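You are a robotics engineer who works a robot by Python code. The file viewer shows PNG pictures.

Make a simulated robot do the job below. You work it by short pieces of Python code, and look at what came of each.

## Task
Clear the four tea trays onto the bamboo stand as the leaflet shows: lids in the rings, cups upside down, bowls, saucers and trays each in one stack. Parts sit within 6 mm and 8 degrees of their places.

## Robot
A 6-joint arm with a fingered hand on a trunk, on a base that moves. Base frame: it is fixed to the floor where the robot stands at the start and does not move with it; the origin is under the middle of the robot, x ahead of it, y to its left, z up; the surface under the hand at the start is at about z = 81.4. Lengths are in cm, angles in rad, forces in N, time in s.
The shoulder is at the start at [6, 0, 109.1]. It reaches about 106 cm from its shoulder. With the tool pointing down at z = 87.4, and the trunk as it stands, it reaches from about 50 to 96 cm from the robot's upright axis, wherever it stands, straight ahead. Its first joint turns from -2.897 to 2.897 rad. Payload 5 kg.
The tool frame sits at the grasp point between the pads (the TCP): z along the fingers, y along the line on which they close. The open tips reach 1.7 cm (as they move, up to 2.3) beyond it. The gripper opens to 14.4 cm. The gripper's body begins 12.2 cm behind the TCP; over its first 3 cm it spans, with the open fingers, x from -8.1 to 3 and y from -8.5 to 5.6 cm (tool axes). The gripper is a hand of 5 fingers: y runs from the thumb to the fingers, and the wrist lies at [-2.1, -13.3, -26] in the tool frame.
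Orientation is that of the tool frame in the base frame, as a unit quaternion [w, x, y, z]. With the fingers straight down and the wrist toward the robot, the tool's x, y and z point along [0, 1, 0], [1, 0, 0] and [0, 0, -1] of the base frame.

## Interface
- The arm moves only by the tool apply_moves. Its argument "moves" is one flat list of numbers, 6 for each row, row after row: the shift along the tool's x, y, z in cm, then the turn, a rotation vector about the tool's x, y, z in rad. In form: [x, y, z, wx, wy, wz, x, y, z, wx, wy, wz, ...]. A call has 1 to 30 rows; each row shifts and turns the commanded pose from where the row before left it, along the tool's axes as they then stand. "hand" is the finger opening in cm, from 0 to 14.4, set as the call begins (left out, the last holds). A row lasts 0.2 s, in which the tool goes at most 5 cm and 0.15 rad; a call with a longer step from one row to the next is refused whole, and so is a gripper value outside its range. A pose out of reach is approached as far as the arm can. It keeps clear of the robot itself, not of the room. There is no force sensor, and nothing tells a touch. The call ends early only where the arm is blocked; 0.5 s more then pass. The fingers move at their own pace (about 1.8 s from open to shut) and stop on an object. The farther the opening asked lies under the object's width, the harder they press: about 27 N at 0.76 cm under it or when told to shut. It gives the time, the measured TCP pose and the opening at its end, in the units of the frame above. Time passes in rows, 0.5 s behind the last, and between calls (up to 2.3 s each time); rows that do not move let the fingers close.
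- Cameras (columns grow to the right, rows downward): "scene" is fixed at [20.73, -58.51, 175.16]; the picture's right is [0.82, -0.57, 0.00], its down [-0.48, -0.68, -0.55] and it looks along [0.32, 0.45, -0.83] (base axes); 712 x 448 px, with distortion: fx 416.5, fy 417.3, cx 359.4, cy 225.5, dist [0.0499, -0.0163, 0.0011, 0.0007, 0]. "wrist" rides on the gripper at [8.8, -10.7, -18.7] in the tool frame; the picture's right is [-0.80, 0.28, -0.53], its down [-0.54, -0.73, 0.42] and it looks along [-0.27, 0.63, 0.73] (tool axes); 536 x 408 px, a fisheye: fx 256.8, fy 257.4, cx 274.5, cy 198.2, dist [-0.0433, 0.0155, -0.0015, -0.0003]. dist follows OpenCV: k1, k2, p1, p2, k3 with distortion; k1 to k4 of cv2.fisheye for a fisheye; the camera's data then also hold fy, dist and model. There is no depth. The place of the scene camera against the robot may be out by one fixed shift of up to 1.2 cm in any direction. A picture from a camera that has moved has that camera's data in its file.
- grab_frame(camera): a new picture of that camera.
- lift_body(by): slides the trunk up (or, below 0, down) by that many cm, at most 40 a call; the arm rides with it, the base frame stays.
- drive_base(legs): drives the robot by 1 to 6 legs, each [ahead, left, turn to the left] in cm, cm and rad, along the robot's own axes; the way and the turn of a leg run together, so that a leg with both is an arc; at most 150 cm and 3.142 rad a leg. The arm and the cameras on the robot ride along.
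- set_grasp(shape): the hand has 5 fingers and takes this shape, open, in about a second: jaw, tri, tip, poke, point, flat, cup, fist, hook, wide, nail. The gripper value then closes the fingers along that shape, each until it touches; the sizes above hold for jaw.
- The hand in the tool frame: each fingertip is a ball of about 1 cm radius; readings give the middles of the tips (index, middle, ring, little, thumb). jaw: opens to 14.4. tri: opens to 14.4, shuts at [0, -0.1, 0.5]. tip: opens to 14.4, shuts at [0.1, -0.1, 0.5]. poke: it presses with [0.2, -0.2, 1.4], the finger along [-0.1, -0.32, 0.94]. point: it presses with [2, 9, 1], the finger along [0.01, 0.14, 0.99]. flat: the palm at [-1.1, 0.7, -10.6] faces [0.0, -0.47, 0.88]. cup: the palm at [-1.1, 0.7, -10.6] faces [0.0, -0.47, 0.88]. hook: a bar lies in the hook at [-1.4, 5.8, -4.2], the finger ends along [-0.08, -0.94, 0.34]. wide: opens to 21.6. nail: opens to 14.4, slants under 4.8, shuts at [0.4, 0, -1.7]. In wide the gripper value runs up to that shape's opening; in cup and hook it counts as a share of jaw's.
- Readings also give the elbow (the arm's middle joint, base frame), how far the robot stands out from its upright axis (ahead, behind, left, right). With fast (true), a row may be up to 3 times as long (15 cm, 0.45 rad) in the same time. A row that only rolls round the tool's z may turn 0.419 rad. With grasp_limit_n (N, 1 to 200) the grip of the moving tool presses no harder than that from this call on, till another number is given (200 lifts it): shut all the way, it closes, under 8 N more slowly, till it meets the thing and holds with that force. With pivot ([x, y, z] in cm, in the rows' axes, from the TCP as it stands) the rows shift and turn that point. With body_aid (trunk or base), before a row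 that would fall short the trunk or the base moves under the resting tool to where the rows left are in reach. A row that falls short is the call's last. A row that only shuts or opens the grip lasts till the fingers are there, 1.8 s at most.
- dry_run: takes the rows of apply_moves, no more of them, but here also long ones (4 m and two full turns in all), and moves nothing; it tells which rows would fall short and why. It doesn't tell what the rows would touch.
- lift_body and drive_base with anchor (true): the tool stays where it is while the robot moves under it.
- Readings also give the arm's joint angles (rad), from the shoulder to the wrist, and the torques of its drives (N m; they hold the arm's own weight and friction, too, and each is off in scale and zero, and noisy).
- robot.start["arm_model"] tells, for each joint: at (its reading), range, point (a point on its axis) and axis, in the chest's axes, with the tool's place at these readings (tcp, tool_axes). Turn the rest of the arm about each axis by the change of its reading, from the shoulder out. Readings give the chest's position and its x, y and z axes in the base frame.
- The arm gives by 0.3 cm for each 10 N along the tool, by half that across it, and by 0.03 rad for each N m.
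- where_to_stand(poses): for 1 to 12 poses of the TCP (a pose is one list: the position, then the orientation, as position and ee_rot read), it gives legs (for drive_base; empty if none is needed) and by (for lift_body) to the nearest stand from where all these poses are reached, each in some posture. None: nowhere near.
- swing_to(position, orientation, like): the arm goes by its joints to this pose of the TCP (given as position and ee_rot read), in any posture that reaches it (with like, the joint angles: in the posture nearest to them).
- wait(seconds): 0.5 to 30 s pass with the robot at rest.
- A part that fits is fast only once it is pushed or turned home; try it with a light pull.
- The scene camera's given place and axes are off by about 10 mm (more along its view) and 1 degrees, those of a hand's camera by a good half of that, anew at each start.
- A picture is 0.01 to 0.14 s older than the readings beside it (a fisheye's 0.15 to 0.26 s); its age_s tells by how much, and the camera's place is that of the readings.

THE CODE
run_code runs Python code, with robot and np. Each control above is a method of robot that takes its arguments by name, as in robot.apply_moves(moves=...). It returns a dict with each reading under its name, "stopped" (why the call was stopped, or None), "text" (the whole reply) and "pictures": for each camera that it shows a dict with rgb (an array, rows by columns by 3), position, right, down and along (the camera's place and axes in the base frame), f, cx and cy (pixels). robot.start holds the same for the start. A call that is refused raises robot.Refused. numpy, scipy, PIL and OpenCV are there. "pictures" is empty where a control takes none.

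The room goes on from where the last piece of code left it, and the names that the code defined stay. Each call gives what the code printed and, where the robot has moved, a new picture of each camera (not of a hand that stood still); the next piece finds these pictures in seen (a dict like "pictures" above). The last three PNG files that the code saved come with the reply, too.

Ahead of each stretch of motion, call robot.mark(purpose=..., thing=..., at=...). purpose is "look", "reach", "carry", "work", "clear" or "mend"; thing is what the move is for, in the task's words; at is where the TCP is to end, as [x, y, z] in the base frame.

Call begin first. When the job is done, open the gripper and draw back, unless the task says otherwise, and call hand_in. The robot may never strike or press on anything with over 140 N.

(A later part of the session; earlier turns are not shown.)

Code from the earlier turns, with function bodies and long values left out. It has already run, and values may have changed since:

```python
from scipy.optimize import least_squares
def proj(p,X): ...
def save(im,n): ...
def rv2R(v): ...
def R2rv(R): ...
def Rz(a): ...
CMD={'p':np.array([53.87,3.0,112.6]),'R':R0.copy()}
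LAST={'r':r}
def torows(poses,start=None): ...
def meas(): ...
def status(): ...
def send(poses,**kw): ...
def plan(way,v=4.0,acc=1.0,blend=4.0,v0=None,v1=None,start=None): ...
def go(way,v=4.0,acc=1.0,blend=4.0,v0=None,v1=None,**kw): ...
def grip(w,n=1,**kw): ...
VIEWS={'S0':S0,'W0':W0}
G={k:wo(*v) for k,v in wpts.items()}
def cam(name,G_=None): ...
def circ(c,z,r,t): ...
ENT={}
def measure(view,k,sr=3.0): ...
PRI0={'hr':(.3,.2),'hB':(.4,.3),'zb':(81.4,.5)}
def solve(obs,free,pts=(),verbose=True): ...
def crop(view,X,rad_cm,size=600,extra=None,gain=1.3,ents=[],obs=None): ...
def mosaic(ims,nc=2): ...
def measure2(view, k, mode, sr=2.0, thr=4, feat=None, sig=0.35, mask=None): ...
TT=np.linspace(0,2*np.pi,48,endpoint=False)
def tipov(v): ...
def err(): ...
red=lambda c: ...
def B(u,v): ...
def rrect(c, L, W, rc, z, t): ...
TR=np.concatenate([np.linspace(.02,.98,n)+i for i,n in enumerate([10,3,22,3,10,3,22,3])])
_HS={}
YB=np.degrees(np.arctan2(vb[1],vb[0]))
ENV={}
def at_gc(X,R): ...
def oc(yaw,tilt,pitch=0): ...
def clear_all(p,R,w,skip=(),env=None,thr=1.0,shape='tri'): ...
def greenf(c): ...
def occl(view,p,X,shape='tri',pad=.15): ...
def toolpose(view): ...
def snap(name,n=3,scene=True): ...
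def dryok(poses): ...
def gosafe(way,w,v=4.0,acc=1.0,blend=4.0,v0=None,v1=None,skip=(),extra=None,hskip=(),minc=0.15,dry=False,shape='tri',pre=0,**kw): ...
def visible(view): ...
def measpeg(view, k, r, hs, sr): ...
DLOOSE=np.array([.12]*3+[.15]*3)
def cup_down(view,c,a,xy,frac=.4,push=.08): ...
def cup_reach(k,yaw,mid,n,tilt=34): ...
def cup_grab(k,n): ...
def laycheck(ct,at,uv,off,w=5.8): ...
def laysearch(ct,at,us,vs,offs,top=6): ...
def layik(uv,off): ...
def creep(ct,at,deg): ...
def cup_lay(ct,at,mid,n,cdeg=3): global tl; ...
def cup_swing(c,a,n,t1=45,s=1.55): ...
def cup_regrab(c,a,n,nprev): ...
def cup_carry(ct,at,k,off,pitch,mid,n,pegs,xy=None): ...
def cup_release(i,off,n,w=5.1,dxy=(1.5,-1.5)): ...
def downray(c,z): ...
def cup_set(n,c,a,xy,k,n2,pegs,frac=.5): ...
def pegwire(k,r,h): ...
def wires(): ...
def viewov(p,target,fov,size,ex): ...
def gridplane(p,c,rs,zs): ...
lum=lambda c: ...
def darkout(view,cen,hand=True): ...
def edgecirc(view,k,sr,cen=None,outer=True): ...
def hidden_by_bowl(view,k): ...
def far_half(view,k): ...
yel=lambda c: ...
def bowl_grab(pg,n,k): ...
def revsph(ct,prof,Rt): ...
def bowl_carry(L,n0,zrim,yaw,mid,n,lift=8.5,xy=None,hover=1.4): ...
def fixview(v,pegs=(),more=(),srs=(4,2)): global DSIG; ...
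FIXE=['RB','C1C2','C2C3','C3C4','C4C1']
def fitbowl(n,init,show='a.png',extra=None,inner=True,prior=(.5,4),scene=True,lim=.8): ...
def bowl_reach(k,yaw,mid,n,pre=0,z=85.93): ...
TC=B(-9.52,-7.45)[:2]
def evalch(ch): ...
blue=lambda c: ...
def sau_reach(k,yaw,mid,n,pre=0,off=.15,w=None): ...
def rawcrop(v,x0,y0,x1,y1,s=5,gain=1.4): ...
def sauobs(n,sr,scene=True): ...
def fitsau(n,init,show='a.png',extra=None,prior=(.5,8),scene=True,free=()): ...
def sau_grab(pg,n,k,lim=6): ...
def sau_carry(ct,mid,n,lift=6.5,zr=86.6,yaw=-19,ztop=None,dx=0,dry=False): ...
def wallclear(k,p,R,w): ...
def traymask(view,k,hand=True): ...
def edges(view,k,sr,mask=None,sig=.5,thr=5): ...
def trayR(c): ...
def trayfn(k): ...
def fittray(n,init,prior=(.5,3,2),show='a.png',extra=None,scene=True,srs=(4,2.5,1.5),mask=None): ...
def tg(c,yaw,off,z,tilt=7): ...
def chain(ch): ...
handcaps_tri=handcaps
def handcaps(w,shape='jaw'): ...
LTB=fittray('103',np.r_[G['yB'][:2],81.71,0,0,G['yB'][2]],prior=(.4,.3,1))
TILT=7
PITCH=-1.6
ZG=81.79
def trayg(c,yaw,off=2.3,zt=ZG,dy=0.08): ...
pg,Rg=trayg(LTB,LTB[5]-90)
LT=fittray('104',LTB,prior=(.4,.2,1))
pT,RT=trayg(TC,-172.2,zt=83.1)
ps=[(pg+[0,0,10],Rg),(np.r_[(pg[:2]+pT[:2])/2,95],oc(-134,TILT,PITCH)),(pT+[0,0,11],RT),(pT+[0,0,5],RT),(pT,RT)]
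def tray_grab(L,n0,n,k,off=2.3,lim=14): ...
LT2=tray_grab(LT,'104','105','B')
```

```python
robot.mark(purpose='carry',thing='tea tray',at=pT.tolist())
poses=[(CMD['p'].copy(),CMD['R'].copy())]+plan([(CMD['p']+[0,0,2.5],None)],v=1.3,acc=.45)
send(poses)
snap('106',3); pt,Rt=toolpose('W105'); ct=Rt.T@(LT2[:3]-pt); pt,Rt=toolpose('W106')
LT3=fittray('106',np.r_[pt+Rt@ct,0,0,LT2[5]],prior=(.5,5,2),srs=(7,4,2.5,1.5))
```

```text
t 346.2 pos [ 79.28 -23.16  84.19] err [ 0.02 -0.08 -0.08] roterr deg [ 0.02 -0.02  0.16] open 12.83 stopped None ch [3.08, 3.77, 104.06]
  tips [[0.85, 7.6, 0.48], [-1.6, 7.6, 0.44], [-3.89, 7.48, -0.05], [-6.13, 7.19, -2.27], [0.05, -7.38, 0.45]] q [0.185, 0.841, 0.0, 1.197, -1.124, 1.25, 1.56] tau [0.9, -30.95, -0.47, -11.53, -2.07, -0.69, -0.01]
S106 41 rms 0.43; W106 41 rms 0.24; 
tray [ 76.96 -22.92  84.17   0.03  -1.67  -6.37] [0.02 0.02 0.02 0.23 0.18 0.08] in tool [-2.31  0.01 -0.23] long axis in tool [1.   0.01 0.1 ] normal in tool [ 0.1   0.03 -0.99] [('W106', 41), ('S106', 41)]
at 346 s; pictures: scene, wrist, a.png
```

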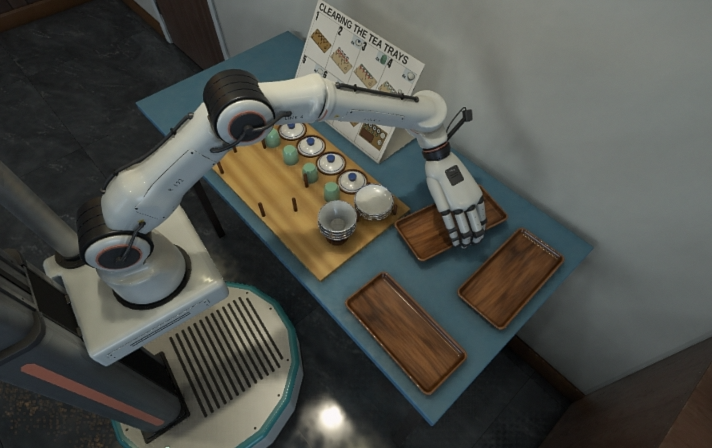

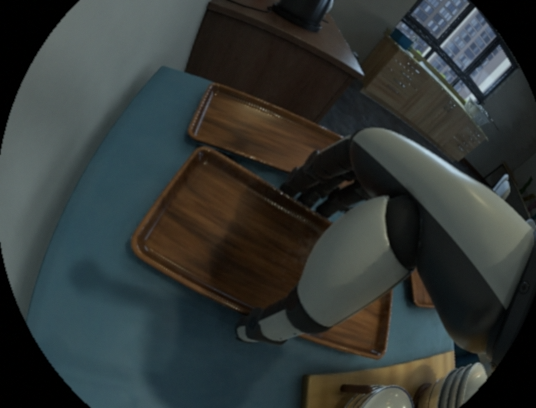

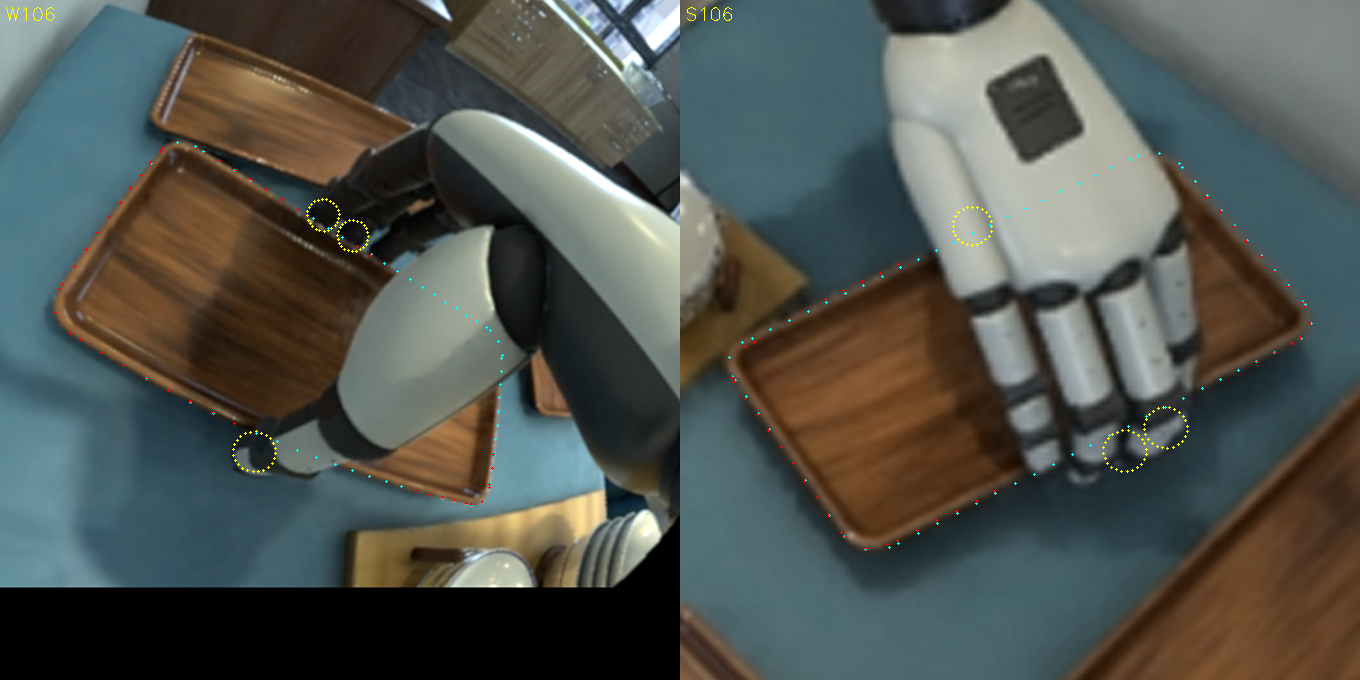

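```python
r=robot.wait(seconds=2); LAST['r']=r; status()
snap('107',3)
LT3b=fittray('107',LT3,prior=(.5,5,2),show=None)
# plan the carry
TRP=np.concatenate([rrect([0,0,0],27.56,13.32,1.56,0.1,TR),rrect([0,0,0],25.8,11.5,1.0,-1.62,TR)]+[np.c_[np.linspace(-12,12,13),np.full(13,y),np.full(13,-1.62)] for y in (-4,-2,0,2,4)])
def inhand(L,n):
    pt,Rt=toolpose('W'+n); return Rt.T@(L[:3]-pt),Rt.T@trayR(L)
def tray_pose(ct,Rk,c,z,yawhand):
    # tool pose that sets the held tray level at c,z with the stand's yaw
    best=None
    for a in (YB+90,YB-90):
        R=Rz(a)@Rk.T; y=np.degrees(np.arctan2(R[1,1],R[0,1])); d=abs((y-yawhand+180)%360-180)
        if best is None or d<best[0]: best=(d,R)
    R=best[1]; return np.r_[c[:2],z]-R@ct,R
ct,Rk=inhand(LT3b,'107'); held=(ct+TRP@Rk.T,np.zeros(len(TRP)))
TC=B(-9.51,-7.455)[:2]
pH,RH=tray_pose(ct,Rk,TC,89.3,-172.2); print(pH)
way=[(CMD['p']+[-.5,0,9.5],None,5),(np.r_[pH[:2],94.5],RH,3),(pH,RH)]
ps,Q=gosafe(way,12.9,v=3.2,acc=.5,extra=held,dry=True)
```

```text
t 348.2 pos [ 79.25 -23.21  84.23] err [-0.01 -0.13 -0.04] roterr deg [ 0.02 -0.02  0.05] open 12.81 stopped None ch [3.08, 3.76, 104.06]
  tips [[0.88, 7.59, 0.46], [-1.66, 7.45, 0.61], [-3.89, 7.48, -0.05], [-6.13, 7.19, -2.27], [-0.03, -7.41, 0.41]] q [0.185, 0.841, 0.0, 1.197, -1.124, 1.25, 1.56] tau [1.05, -31.04, -0.92, -11.5, -2.03, -0.87, -0.13]
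S107 40 rms 0.43; W107 42 rms 0.26; 
tray [ 76.87 -22.94  84.22  -0.06  -1.52  -5.88] [0.01 0.02 0.02 0.25 0.18 0.08] in tool [-2.37 -0.01 -0.25] long axis in tool [1.  0.  0.1] normal in tool [ 0.1   0.03 -0.99] [('W107', 42), ('S107', 40)]
[44.43 16.37 89.28]
rows 26 err 0.000 min|q5| 1.25 dq [0.04 0.05 0.06 0.07 0.08 0.1 ] margin [2.49 1.22 0.75 1.68 0.68 0.27] qend [-0.38  0.38  1.82 -0.58  1.98  2.74]
clear [2.83, 3.74, 5.14, 7.03, 9.37, 11.45, 10.8, 9.35, 8.28, 7.61, 5.34, 2.92, 2.36, 2.26, 2.35, 2.83, 4.86, 5.94, 6.56, 6.73, 7.08, 6.6, 4.94, 3.71, 2.99, 2.68] (2.26, 'stack3', 'middle')
held  [2.57, 3.06, 3.3, 4.26, 5.23, 6.08, 6.09, 3.95, 1.81, 1.71, 1.78, 1.89, 2.06, 2.33, 2.42, 2.35, 2.37, 2.42, 3.34, 5.88, 5.91, 5.25, 3.65, 2.37, 1.65, 1.39] (1.39, 'T3')
at 348 s; pictures: scene, wrist
```

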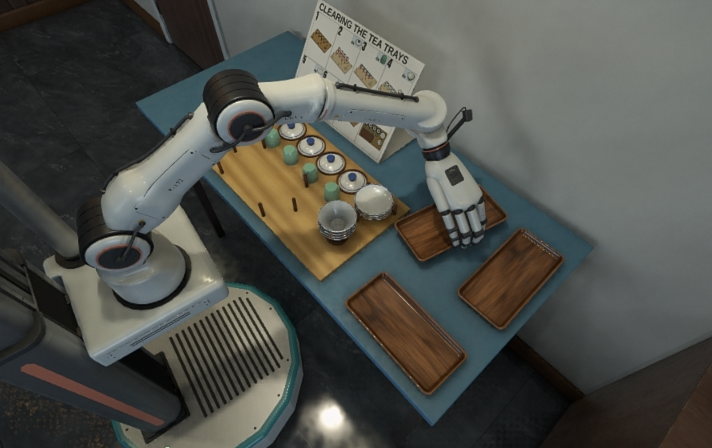

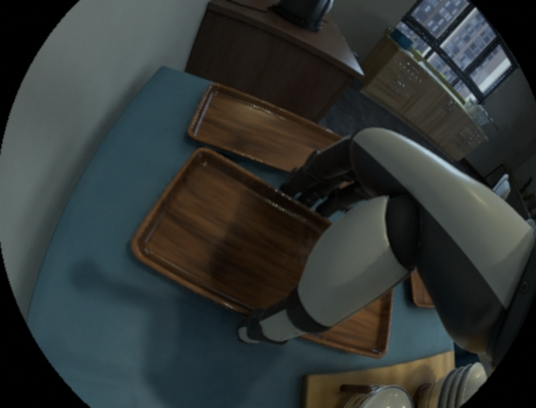

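```python
pH,RH=tray_pose(ct,Rk,TC,89.2,-172.2)
way=[(CMD['p']+[-.5,0,10.5],None,5),(np.r_[pH[:2],95.2],RH,3),(pH,RH)]
gosafe(way,12.9,v=3.2,acc=.5,extra=held,minc=1.5)
snap('108',4); ob=fixview('W108',pegs=())
def predict(ct,Rk,n):
    pt,Rt=toolpose('W'+n); R=Rt@Rk; yaw=np.degrees(np.arctan2(R[1,0],R[0,0])); rv=np.degrees(R2rv(R@Rz(yaw).T))
    return np.r_[pt+Rt@ct,rv[:2],yaw]
PINS=np.concatenate([circ(G['T%d'%i][:2],86.9,.42,TT[::6]) for i in range(1,7)])
print(predict(ct,Rk,'108'))
LH=fittray('108',predict(ct,Rk,'108'),prior=(.25,1,.7),extra=[(PINS,(255,0,255))])
```

```text
rows 27 err 0.000 min|q5| 1.25 dq [0.04 0.05 0.06 0.08 0.08 0.1 ] margin [2.49 1.22 0.75 1.67 0.66 0.26] qend [-0.38  0.38  1.82 -0.58  1.98  2.74]
clear [2.82, 3.7, 5.05, 6.87, 9.17, 11.28, 12.08, 10.63, 9.47, 8.7, 7.07, 4.61, 3.37, 3.09, 3.12, 3.37, 4.1, 6.4, 6.86, 7.47, 7.38, 7.88, 6.43, 4.76, 3.6, 2.9, 2.61] (2.61, 'cup2', 'thumb')
held  [2.57, 3.06, 3.27, 4.22, 5.3, 6.6, 7.33, 5.37, 3.31, 2.6, 2.65, 2.7, 2.83, 3.01, 3.17, 3.18, 3.14, 3.17, 3.24, 4.64, 6.61, 6.51, 5.16, 3.47, 2.25, 1.57, 1.34] (1.34, 'T3')
t 354.1 pos [44.36 16.43 89.29] err [-0.07  0.06  0.11] roterr deg [-0.    0.11  0.16] open 12.88 stopped None ch [2.93, 3.92, 104.11]
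  tips [[0.8, 7.49, 0.56], [-1.66, 7.45, 0.61], [-3.89, 7.48, -0.05], [-6.13, 7.19, -2.27], [-0.03, -7.41, 0.41]] q [-0.374, 0.377, 0.0, 1.813, -0.59, 1.995, 2.726] tau [2.26, -18.56, -0.7, -7.7, 0.4, 2.45, -0.15]
W108 72 rms 0.16; 
W108 [ 0.19 -0.11  0.08  0.08  0.24  0.15] tool shift [-0.25  0.14  0.13] [('T1', 7), ('T2', 3), ('C2C3', 1), ('C3C4', 9), ('C4C1', 3), ('L2', 6), ('L3', 24), ('L4', 19)]
[ 43.76  18.93  89.46   0.05   0.28 -82.29]
S108 20 rms 0.51; W108 20 rms 0.22; 
tray [ 43.8   18.92  89.53   0.52  -0.33 -82.47] [0.02 0.02 0.04 0.21 0.35 0.13] in tool [-2.35 -0.04 -0.32] long axis in tool [0.99 0.01 0.11] normal in tool [ 0.11  0.04 -0.99] [('W108', 20), ('S108', 20)]
at 354 s; pictures: scene, wrist, a.png
```

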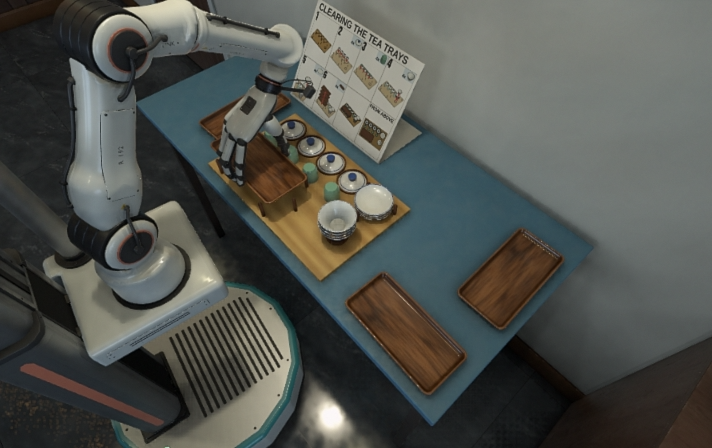

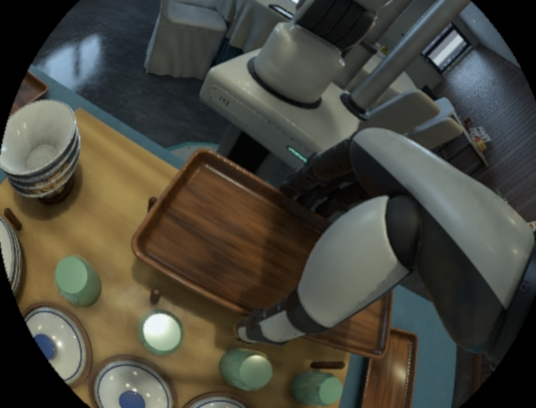

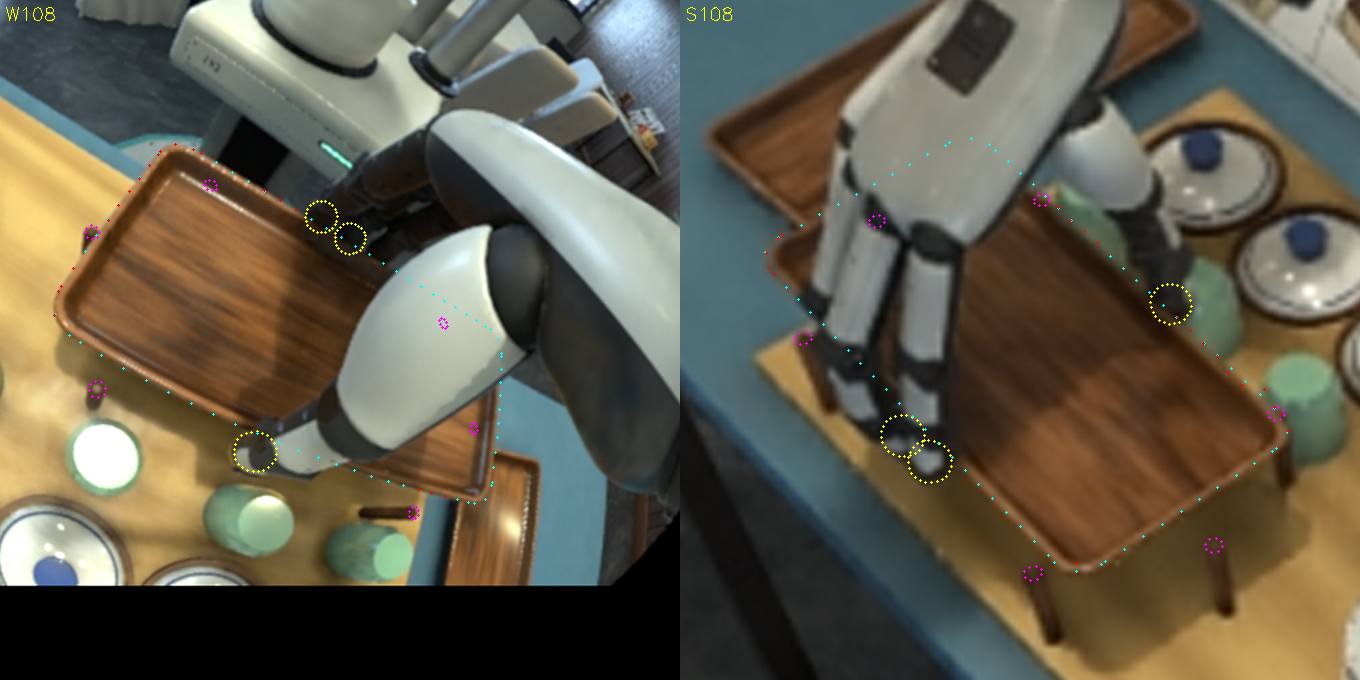

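```python
def uvof(X): 
    d=np.array(X)[...,:2]-B(0,0)[:2]; return np.stack([d@(B(1,0)-B(0,0))[:2],d@(B(0,1)-B(0,0))[:2]],-1)
def pinclear(L):
    out=[]
    for i in range(1,7):
        l=(G['T%d'%i][:2]-L[:2])@Rz(L[5])[:2,:2]; d=np.abs(l)-[G['tL'][0]/2,G['tW'][0]/2]; out.append(round(max(d)-.42,2))
    return out
print('pins clear',pinclear(LH),'ideal',pinclear(np.r_[TC,0,0,0,YB-90]))
# scene alone, height and tilt from the readings
G['dW108_keep']=G['dW108'].copy(); G['dW108']=np.zeros(6); P0=predict(ct,Rk,'108'); print('readings only',P0)
k='ht'; G[k]=P0.copy(); PRI0[k]=(P0.copy(),np.array([.6,.6,.1,.4,.4,1]))
for sr in (2.5,1.5):
    o=edges('S108',k,sr,sig=.4,thr=3); SD=solve([o],[k],verbose=False)
print('scene only',G[k],SD[k],len(o['t']))
G['dW108']=G['dW108_keep'].copy()
ims=[crop('S108',LH[:3]+[0,-8,-2],11,680,[(PINS,(255,0,255))],ents=['ht'],obs=[o],gain=1.2)]
G[k]=LH.copy()
ims.append(crop('W108',np.r_[B(0,-3)[:2],86],9,680,[(PINS,(255,0,255))],ents=['ht','L3','L4'],obs=ob,gain=1.2))
ims.append(crop('W108',np.r_[B(-14,0)[:2],86],10,680,[(PINS,(255,0,255))],ents=['ht','L2'],obs=ob,gain=1.4))
ims.append(crop('W108',np.r_[B(10,-12)[:2],84],14,680,[(PINS,(255,0,255))],ents=['ht']+FIXE,obs=ob,gain=1.2))
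save(mosaic(ims),'a.png'); print(FIXE,DLOOSE)
```

```text
pins clear [np.float64(0.52), np.float64(0.6), np.float64(0.46), np.float64(-0.05), np.float64(0.03), np.float64(0.04)] ideal [np.float64(0.28), np.float64(0.28), np.float64(0.23), np.float64(0.27), np.float64(0.27), np.float64(0.27)]
readings only [ 44.    18.79  89.33   0.03   0.06 -82.1 ]
scene only [ 43.87  19.14  89.34   0.03   0.14 -82.54] [0.04 0.13 0.1  0.32 0.36 0.25] 21
['RB', 'C1C2', 'C2C3', 'C3C4', 'C4C1'] [0.12 0.12 0.12 0.15 0.15 0.15]
at 354 s; pictures: a.png
```

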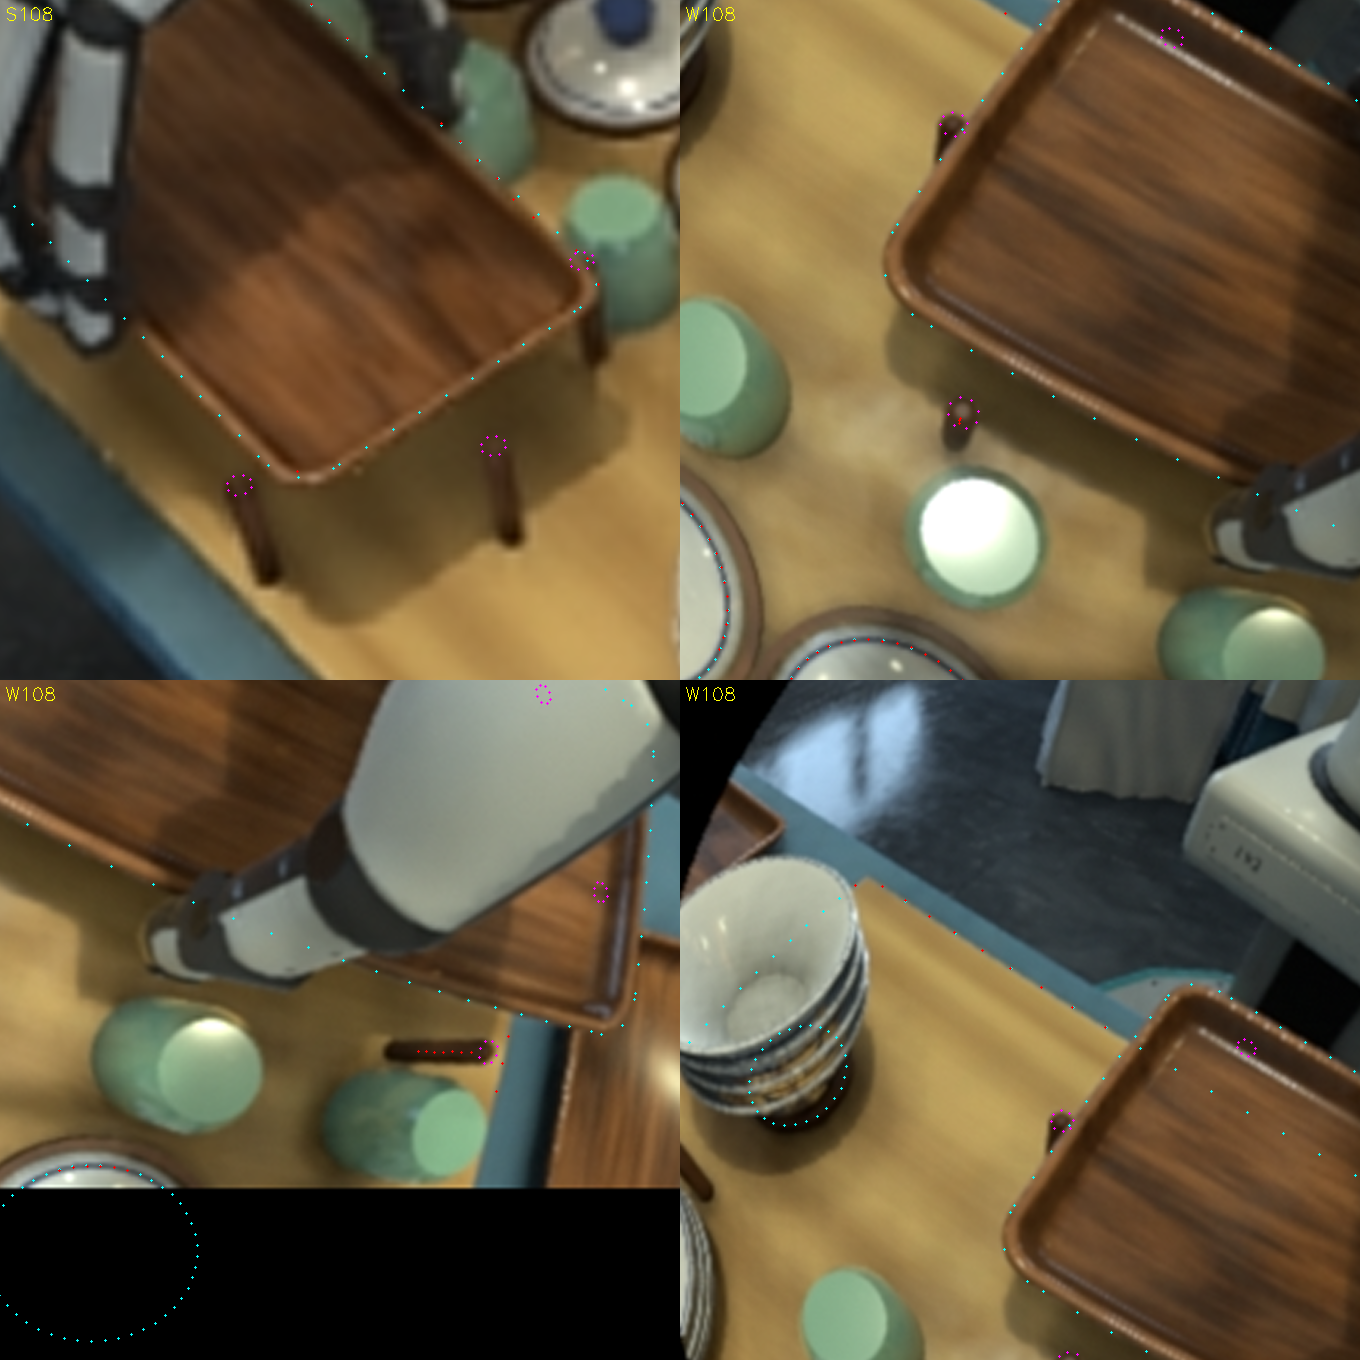

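```python
from scipy.ndimage import gaussian_filter, map_coordinates
def bandpass(v):
    I=np.log(cam(v)['f32'][...,:2].mean(2)+8); return gaussian_filter(I,.8)-gaussian_filter(I,3.0)
def traypts():
    gx,gy=np.meshgrid(np.arange(-12.2,12.21,.25),np.arange(-5,5.01,.2)); P=[np.c_[gx.ravel(),gy.ravel(),np.full(gx.size,-1.2)]]
    tt=np.linspace(0,8,801)[:-1]; keep=(np.floor(tt)%2==0)|(np.arange(800)%8==0)
    for d,z in ((.45,.05),(.55,-.05),(.65,-.25),(.8,-.5),(.95,-.8),(1.1,-1.05)):
        P.append(rrect([0,0,0],27.56-2*d,13.32-2*d,max(1.56-d,.3),z,tt[keep]))
    return np.concatenate(P)
TPTS=traypts()
def track(Lref,vref,vnew,init,prior=(.15,.6,.6)):
    A=bandpass(vref); Bn=bandpass(vnew); pr=cam(vref); pn=cam(vnew)
    X=Lref[:3]+TPTS@trayR(Lref).T; ok=~occl(vref,pr,X,pad=1.0)
    # leave out what the near wall hides
    o=trayR(Lref).T@(pr['position']-Lref[:3]); s=(0-TPTS[:,2])/(o[2]-TPTS[:,2]); Y=TPTS+(o-TPTS)*s[:,None]
    ok&=(np.abs(Y[:,0])<13.45)&(np.abs(Y[:,1])<6.35)
    P=TPTS[ok]; uv=proj(pr,X[ok]); a=map_coordinates(A,uv.T[::-1],order=1)
    def res(x):
        uv=proj(pn,x[:3]+P@trayR(x).T); b=map_coordinates(Bn,uv.T[::-1],order=3,prefilter=False)
        e=(b-a)/.03; return np.r_[np.sign(e)*np.sqrt(np.log1p(e*e))*.25,(x-init)/np.r_[[prior[0]]*3,[prior[1]]*2,prior[2]]]
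    s=least_squares(res,init,method='lm',diff_step=None,x_scale=[.1,.1,.1,.3,.3,.3])
    uv=proj(pn,s.x[:3]+P@trayR(s.x).T); b=map_coordinates(Bn,uv.T[::-1],order=1)
    print('track',vref,vnew,s.x,'change',s.x-init,'ncc %.2f'%np.corrcoef(a,b)[0,1],len(P)); return s.x
track(LT3,'W106','W107',predict(*inhand(LT3,'106'),'107'))
Lk=track(LT3b,'W107','W108',predict(ct,Rk,'108'))
Lk2=track(LT3,'W106','W108',predict(*inhand(LT3,'106'),'108'))
Lk3=track(LT2,'W105','W108',predict(ct,Rk,'108'))
print(pinclear(Lk),pinclear(Lk2),pinclear(Lk3))
save(np.concatenate([rawcrop('W107',120,140,400,370,s=2.4,gain=2),rawcrop('W108',120,140,400,370,s=2.4,gain=1.5)],1),'a.png')
```

```text
track W106 W107 [ 76.87 -22.93  84.22   0.14  -1.58  -5.85] change [-0.06  0.03  0.01  0.11  0.09  0.6 ] ncc 0.97 4017
track W107 W108 [ 43.76  18.88  89.45   0.26  -0.02 -82.5 ] change [ 0.01 -0.05 -0.01  0.21 -0.3  -0.21] ncc 0.72 3996
track W106 W108 [ 43.77  18.87  89.44   0.28  -0.39 -82.48] change [ 0.03  0.    0.    0.36 -0.55  0.38] ncc 0.73 4017
track W105 W108 [ 43.75  18.84  89.42   0.42  -0.18 -82.5 ] change [-0.01 -0.1  -0.04  0.37 -0.46 -0.21] ncc 0.66 4019
[np.float64(0.55), np.float64(0.64), np.float64(0.42), np.float64(-0.09), np.float64(0.0), np.float64(0.08)] [np.float64(0.55), np.float64(0.63), np.float64(0.41), np.float64(-0.08), np.float64(0.0), np.float64(0.09)] [np.float64(0.57), np.float64(0.66), np.float64(0.38), np.float64(-0.11), np.float64(-0.02), np.float64(0.12)]
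at 354 s; pictures: a.png
```

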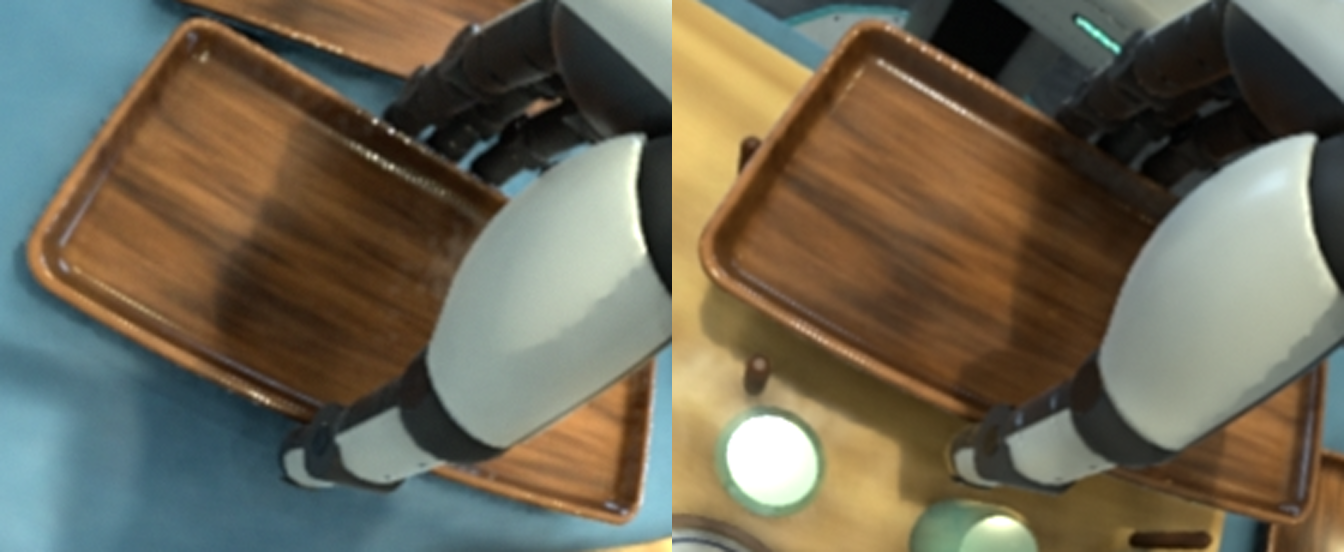

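```python
def tray_step(L,z,frac=1.0,v=1.0,tiltfrac=.8):
    # move so that the tray (seen at L) comes to the stand's place at height z
    pm,Rm=toolpose('W'+LASTN[0]); yaw=YB+90+180*np.round((L[5]-YB-90)/180)
    dR=Rz((yaw-L[5])*frac)@rv2R(-np.radians([L[3],L[4],0])*tiltfrac)
    tgt=np.r_[L[:2]+(TC-L[:2])*frac,z]; d=tgt+dR@(pm-L[:3])-pm
    pn=CMD['p']+d; Rn=dR@CMD['R']; print('step',d,np.degrees(R2rv(dR)))
    way=[(pn,Rn)] if abs(d[2])<1 else [(np.r_[pn[:2],CMD['p'][2]+np.clip(d[2]*.35,-.6,0)],Rn,.3),(pn,Rn)]
    go(way,v=v,acc=.45)
def tray_look(n,Lref,nref,show='a.png'):
    snap(n,4); fixview('W'+n,pegs=()); LASTN[0]=n
    L=track(Lref,'W'+nref,'W'+n,predict(*inhand(Lref,nref),n)); G['ht']=L.copy(); print('pins',[float(c) for c in pinclear(L)],'off',L[:2]-TC,'yaw',(L[5]-YB+180)%180-90)
    pz=np.concatenate([circ(G['T%d'%i][:2],min(L[2],86.9),.42,TT[::6]) for i in range(1,7)])
    if show: save(mosaic([crop('W'+n,L[:3]+[3,-2,0],16,680,[(pz,(255,0,255))],ents=['ht'],gain=1.4),crop('S'+n,L[:3]+[0,-2,0],15,680,[(pz,(255,0,255))],ents=['ht'],gain=1.2)]),show)
    return L
LASTN=['108']
Lh=np.array([43.79,18.89,89.44,.3,-.2,-82.49])
tray_step(Lh,87.6)
Lh=tray_look('109',Lk,'108')
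```

```text
step [ 0.32 -0.15 -1.83] [-0.24  0.16  0.27]
rows 4 err 0.000 min|q5| 1.94 dq [0.   0.02 0.   0.01 0.02 0.01] margin [2.49 1.64 0.75 2.27 0.87 0.25] qend [-0.37  0.42  1.81 -0.57  1.94  2.75]
t 355.3 pos [44.82 16.34 87.54] err [0.07 0.12 0.19] roterr deg [ 0.24 -0.05 -0.1 ] open 12.88 stopped None ch [2.94, 3.92, 104.11]
  tips [[0.8, 7.49, 0.56], [-1.66, 7.45, 0.61], [-3.89, 7.48, -0.05], [-6.13, 7.19, -2.27], [-0.03, -7.41, 0.41]] q [-0.368, 0.412, 0.0, 1.813, -0.567, 1.944, 2.747] tau [1.56, -19.32, -0.54, -7.57, 0.28, 2.48, -0.03]
W109 63 rms 0.18; 
W109 [ 0.16 -0.15  0.17  0.09  0.21  0.11] tool shift [-0.32  0.1   0.07] [('T1', 7), ('T2', 2), ('C3C4', 9), ('C4C1', 3), ('L3', 23), ('L4', 19)]
track W108 W109 [ 44.15  18.7   87.61   0.24   0.04 -82.42] change [-0.01 -0.   -0.01 -0.02  0.03 -0.01] ncc 0.99 4014
pins [0.2, 0.27, 0.19, 0.28, 0.35, 0.31] off [ 0.05 -0.03] yaw -0.20152830852178738
at 355 s; pictures: scene, wrist, a.png
```

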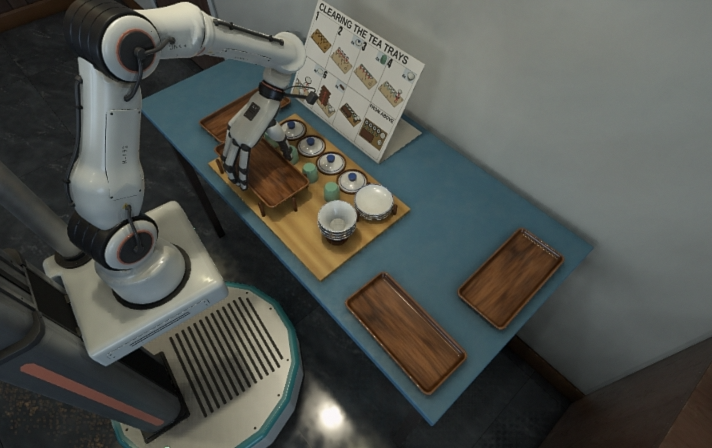

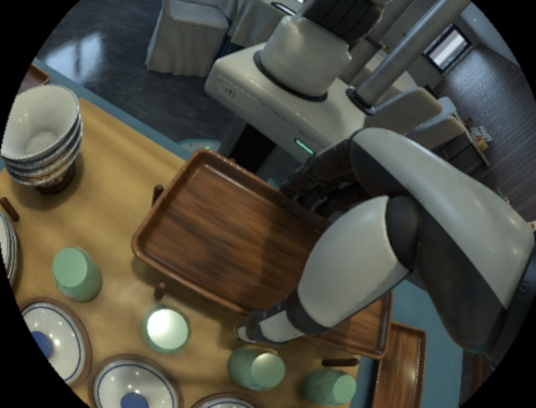

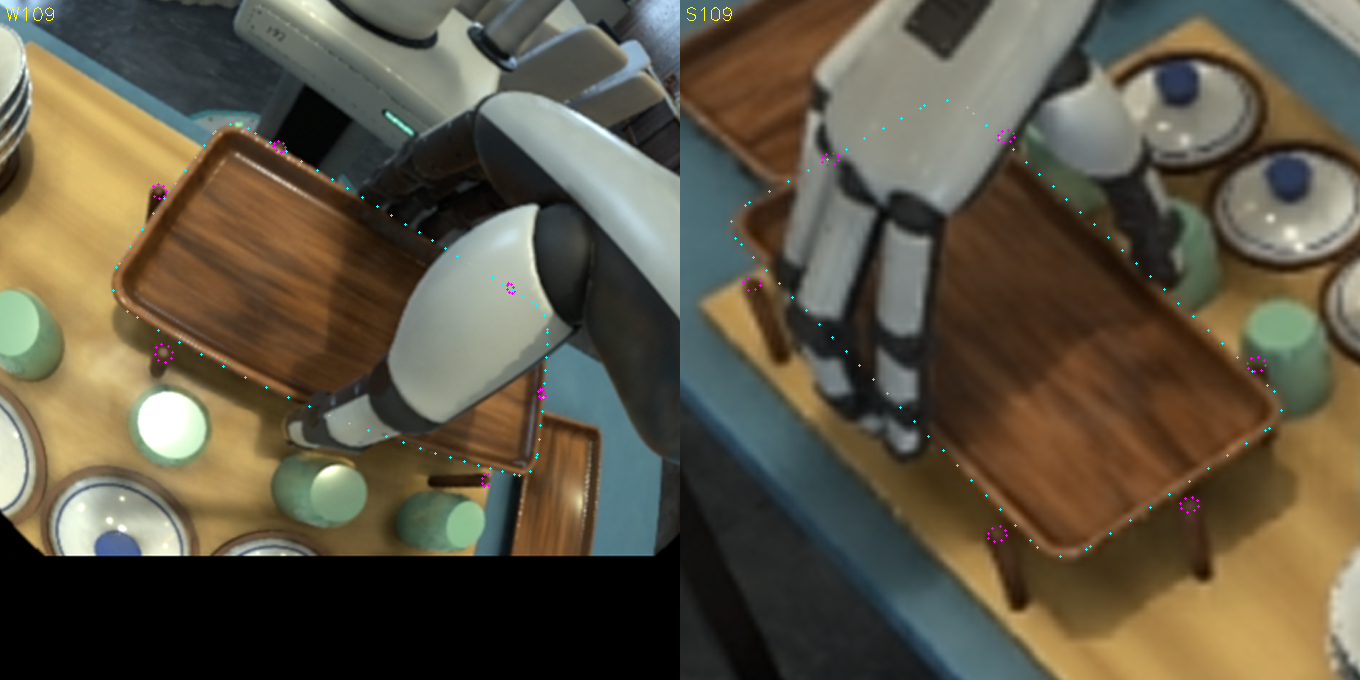

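```python
print(clear_all(CMD['p']+[-.25,.2,-4.4],CMD['R'],12.9,thr=1.2))
tray_step(Lh,83.2,frac=.7,v=1.1,tiltfrac=.5)
Lh2=tray_look('110',Lh,'109')
```

```text
[(-0.3, 'board', 'thumb'), (0.67, 'cup2', 'thumb'), (1.06, 'table', 'thumb')]
step [-0.03  0.02 -4.41] [-0.12 -0.02  0.14]
rows 6 err 0.000 min|q5| 1.81 dq [0.   0.02 0.   0.02 0.03 0.01] margin [2.49 1.57 0.73 2.3  0.92 0.19] qend [-0.37  0.49  1.83 -0.51  1.81  2.81]
t 356.8 pos [44.83 16.41 83.23] err [0.11 0.17 0.29] roterr deg [-0.07  0.19 -0.17] open 12.87 stopped None ch [2.94, 3.92, 104.12]
  tips [[0.85, 7.57, 0.67], [-1.66, 7.45, 0.61], [-3.96, 7.46, 0.08], [-6.13, 7.19, -2.27], [-0.03, -7.41, 0.41]] q [-0.374, 0.485, 0.0, 1.831, -0.51, 1.824, 2.803] tau [1.58, -19.44, -0.99, -6.69, 0.18, 2.35, -0.16]
W110 33 rms 0.68; 
W110 [-0.05 -0.02 -0.17  0.   -0.26 -0.1 ] tool shift [ 0.16 -0.14  0.07] [('C4C1', 6), ('L3', 14), ('L4', 13)]
track W109 W110 [ 44.61  18.55  83.25  -0.34  -0.14 -81.94] change [-0.01  0.    0.    0.   -0.02  0.02] ncc 0.96 4011
pins [-0.14, -0.25, -0.02, 0.8, 0.7, 0.53] off [ 0.51 -0.19] yaw 0.2782718273523841
at 357 s; pictures: scene, wrist, a.png
```

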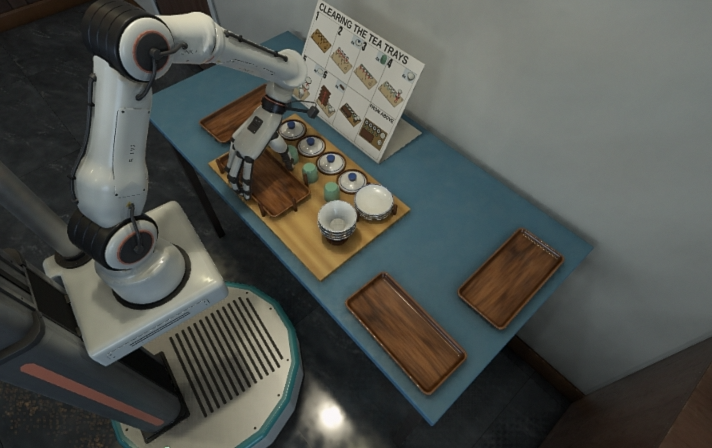

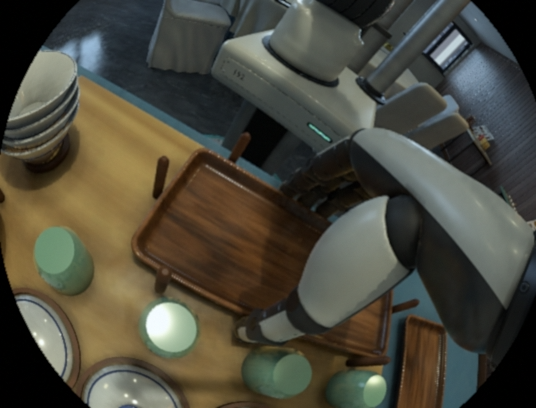

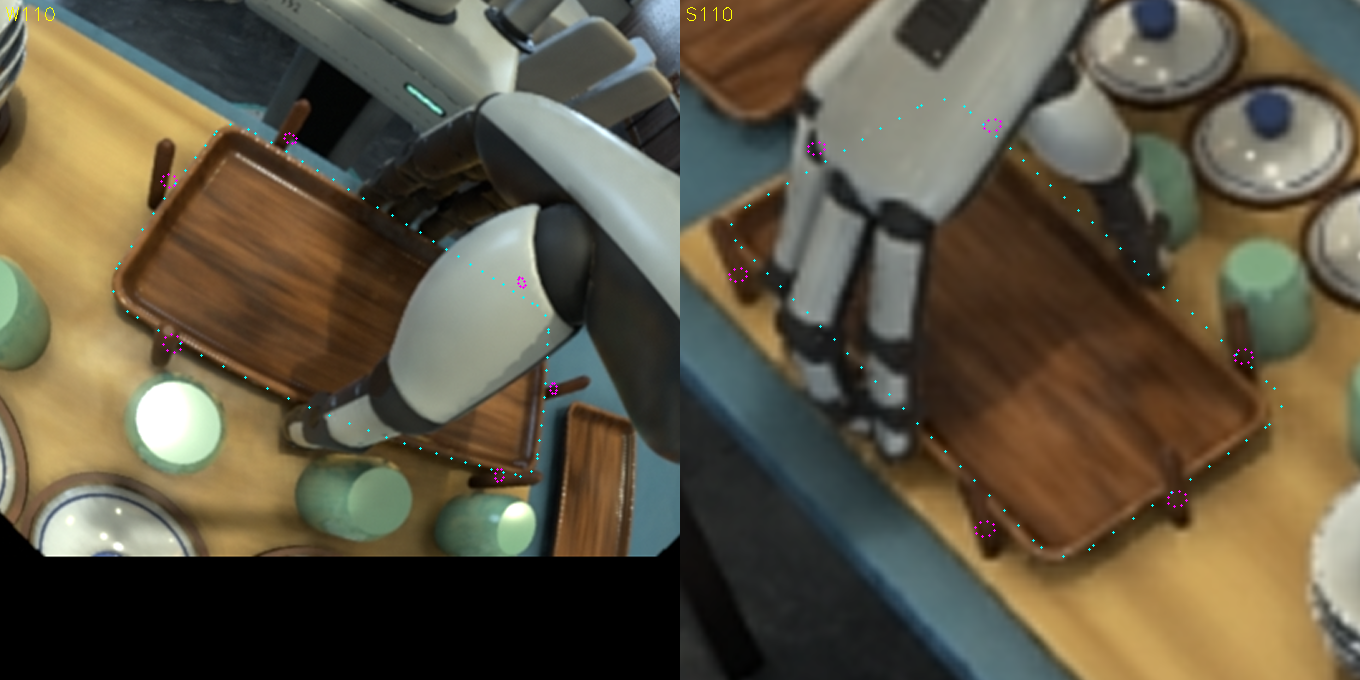

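```python
def fixview2(v,d0,srs=(3,2),sig=(.12,.12,.12,.12,.12,.12),zmin=.6):
    k='d'+v; G[k]=np.array(d0,float); 
    for sr in srs:
        ob=[measpeg(v,'T%d'%i,.42,np.linspace(zmin,4.9,9),sr) for i in range(1,7)]+[measure(v,kk,sr) for kk in FIXE[1:]]
        for i in range(1,5):
            d=cam(v)['position']-np.r_[G['L%d'%i],82.2]
            if d[2]/np.linalg.norm(d)>.72: ob.append(measure2(v,'L%d'%i,'dark',min(sr,2.5),4,feat=red,mask=visible(v),sig=.5))
        ob=[o for o in ob if o]
        def res(x):
            g=dict(G); g[k]=x; C=cam(v,g); out=[(x-d0)/np.array(sig)]
            for o in ob:
                e=((proj(C,ENT[o['ent']]['fn'](g,o['t']))-o['uv'])*o['n']).sum(1)/o['sig']; out.append(np.sign(e)*np.sqrt(2*(np.sqrt(1+e*e)-1)))
            return np.concatenate(out)
        s=least_squares(res,G[k],method='lm'); G[k]=s.x
    print(v,G[k],'tool shift',toolpose(v)[0]-VIEWS[v]['tool'][0],'rms %.2f'%np.sqrt(np.mean(s.fun[6:]**2)),[(o['ent'],len(o['t'])) for o in ob]); return ob
D0=(G['dW108']+G['dW109'])/2
ob=fixview2('W110',D0)
Lh2=track(Lh,'W109','W110',predict(*inhand(Lh,'109'),'110')); G['ht']=Lh2.copy(); print(pinclear(Lh2))
pz=np.concatenate([circ(G['T%d'%i][:2],z,.42,TT[::6]) for i in range(1,7) for z in (83.1,86.8)])
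save(mosaic([crop('W110',Lh2[:3]+[3,-2,0],17,680,[(pz,(255,0,255))],ents=['ht'],gain=1.4,obs=ob),crop('S110',Lh2[:3]+[0,-2,0],15,680,[(pz,(255,0,255))],ents=['ht'],gain=1.2)]),'a.png')
```

```text
W110 [ 0.3  -0.13  0.21  0.21 -0.09  0.48] tool shift [-0.37  0.08  0.04] rms 0.76 [('T3', 9), ('C3C4', 13), ('C4C1', 5), ('L3', 18), ('L4', 11)]
track W109 W110 [ 44.11  18.77  83.21  -0.7    0.19 -82.36] change [-0.01  0.   -0.   -0.01 -0.01  0.02] ncc 0.96 4011
[np.float64(0.25), np.float64(0.29), np.float64(0.27), np.float64(0.26), np.float64(0.3), np.float64(0.23)]
at 357 s; pictures: a.png
```

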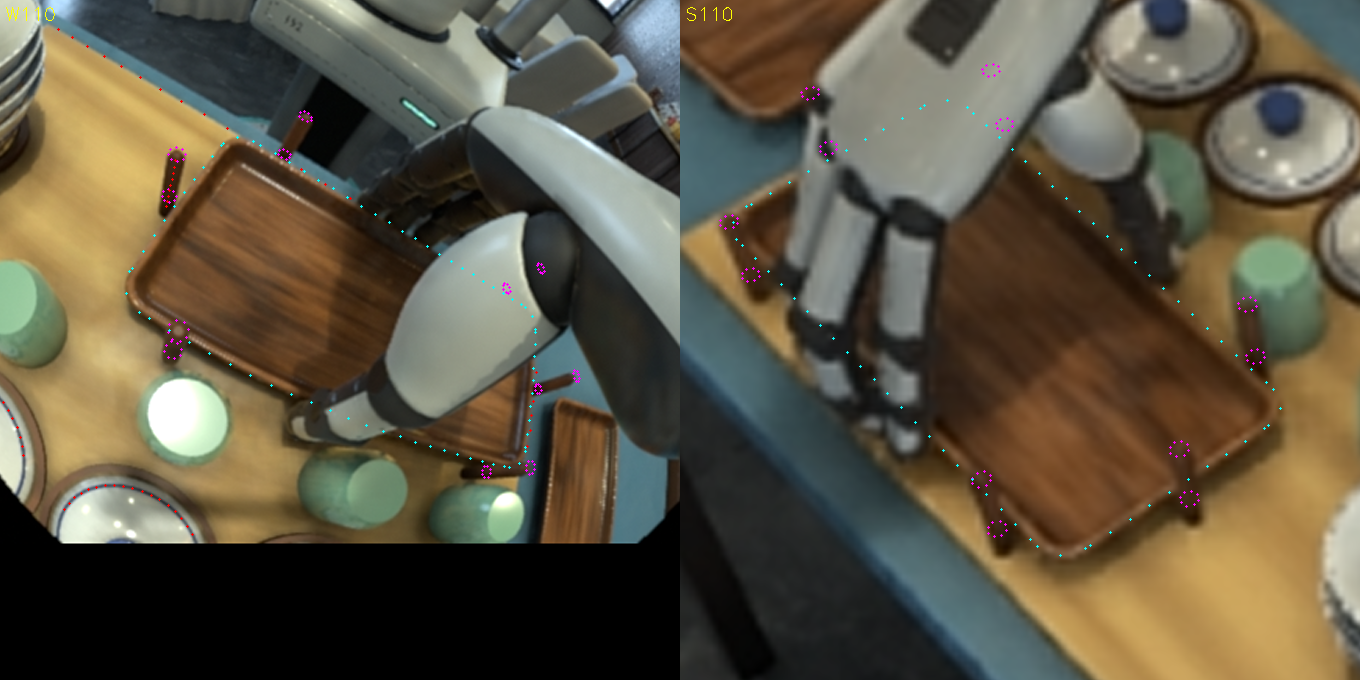

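```python
robot.mark(purpose='clear',thing='tea tray',at=(CMD['p']+[0,0,10]).tolist())
grip(14.1,1)
def tray_look(n,Lref,nref,show='a.png',prior=(.15,.6,.6),init=None,d0=None):
    snap(n,4); fixview2('W'+n,D0 if d0 is None else d0); LASTN[0]=n
    L=track(Lref,'W'+nref,'W'+n,predict(*inhand(Lref,nref),n) if init is None else init,prior=prior); G['ht']=L.copy(); print('pins',[float(c) for c in pinclear(L)],'off',L[:2]-TC,'yaw',(L[5]-YB+180)%180-90)
    pz=np.concatenate([circ(G['T%d'%i][:2],min(L[2],86.9),.42,TT[::6]) for i in range(1,7)])
    if show: save(mosaic([crop('W'+n,L[:3]+[3,-2,0],16,680,[(pz,(255,0,255))]+tipov('W'+n),ents=['ht'],gain=1.4),crop('S'+n,L[:3]+[0,-2,0],15,680,[(pz,(255,0,255))],ents=['ht'],gain=1.2)]),show)
    return L
Ls1=tray_look('111',Lh2,'110',prior=(.3,1,1))
```

```text
t 358.3 pos [44.75 16.37 83.14] err [0.03 0.13 0.2 ] roterr deg [ 0.2  -0.02  0.  ] open 13.6 stopped None ch [2.94, 3.92, 104.11]
  tips [[0.77, 7.92, 0.53], [-1.56, 7.99, 0.52], [-3.88, 8.1, 0.1], [-6.1, 7.9, -2.61], [-0.02, -8.23, 0.34]] q [-0.372, 0.487, 0.0, 1.831, -0.508, 1.82, 2.803] tau [1.12, -19.03, -0.86, -6.57, 0.21, 2.37, -0.14]
W111 [ 0.18 -0.06  0.19  0.09  0.08  0.23] tool shift [-0.27  0.11 -0.01] rms 0.52 [('T3', 9), ('C3C4', 13), ('C4C1', 7), ('L3', 18), ('L4', 11)]
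track W110 W111 [ 44.09  18.74  83.11  -0.4    0.34 -82.43] change [-0.04 -0.02  0.04 -0.32  0.36 -0.21] ncc 0.96 4011
pins [0.26, 0.32, 0.24, 0.23, 0.29, 0.26] off [-0.01  0.01] yaw -0.20691492325371996
at 358 s; pictures: scene, wrist, a.png
```

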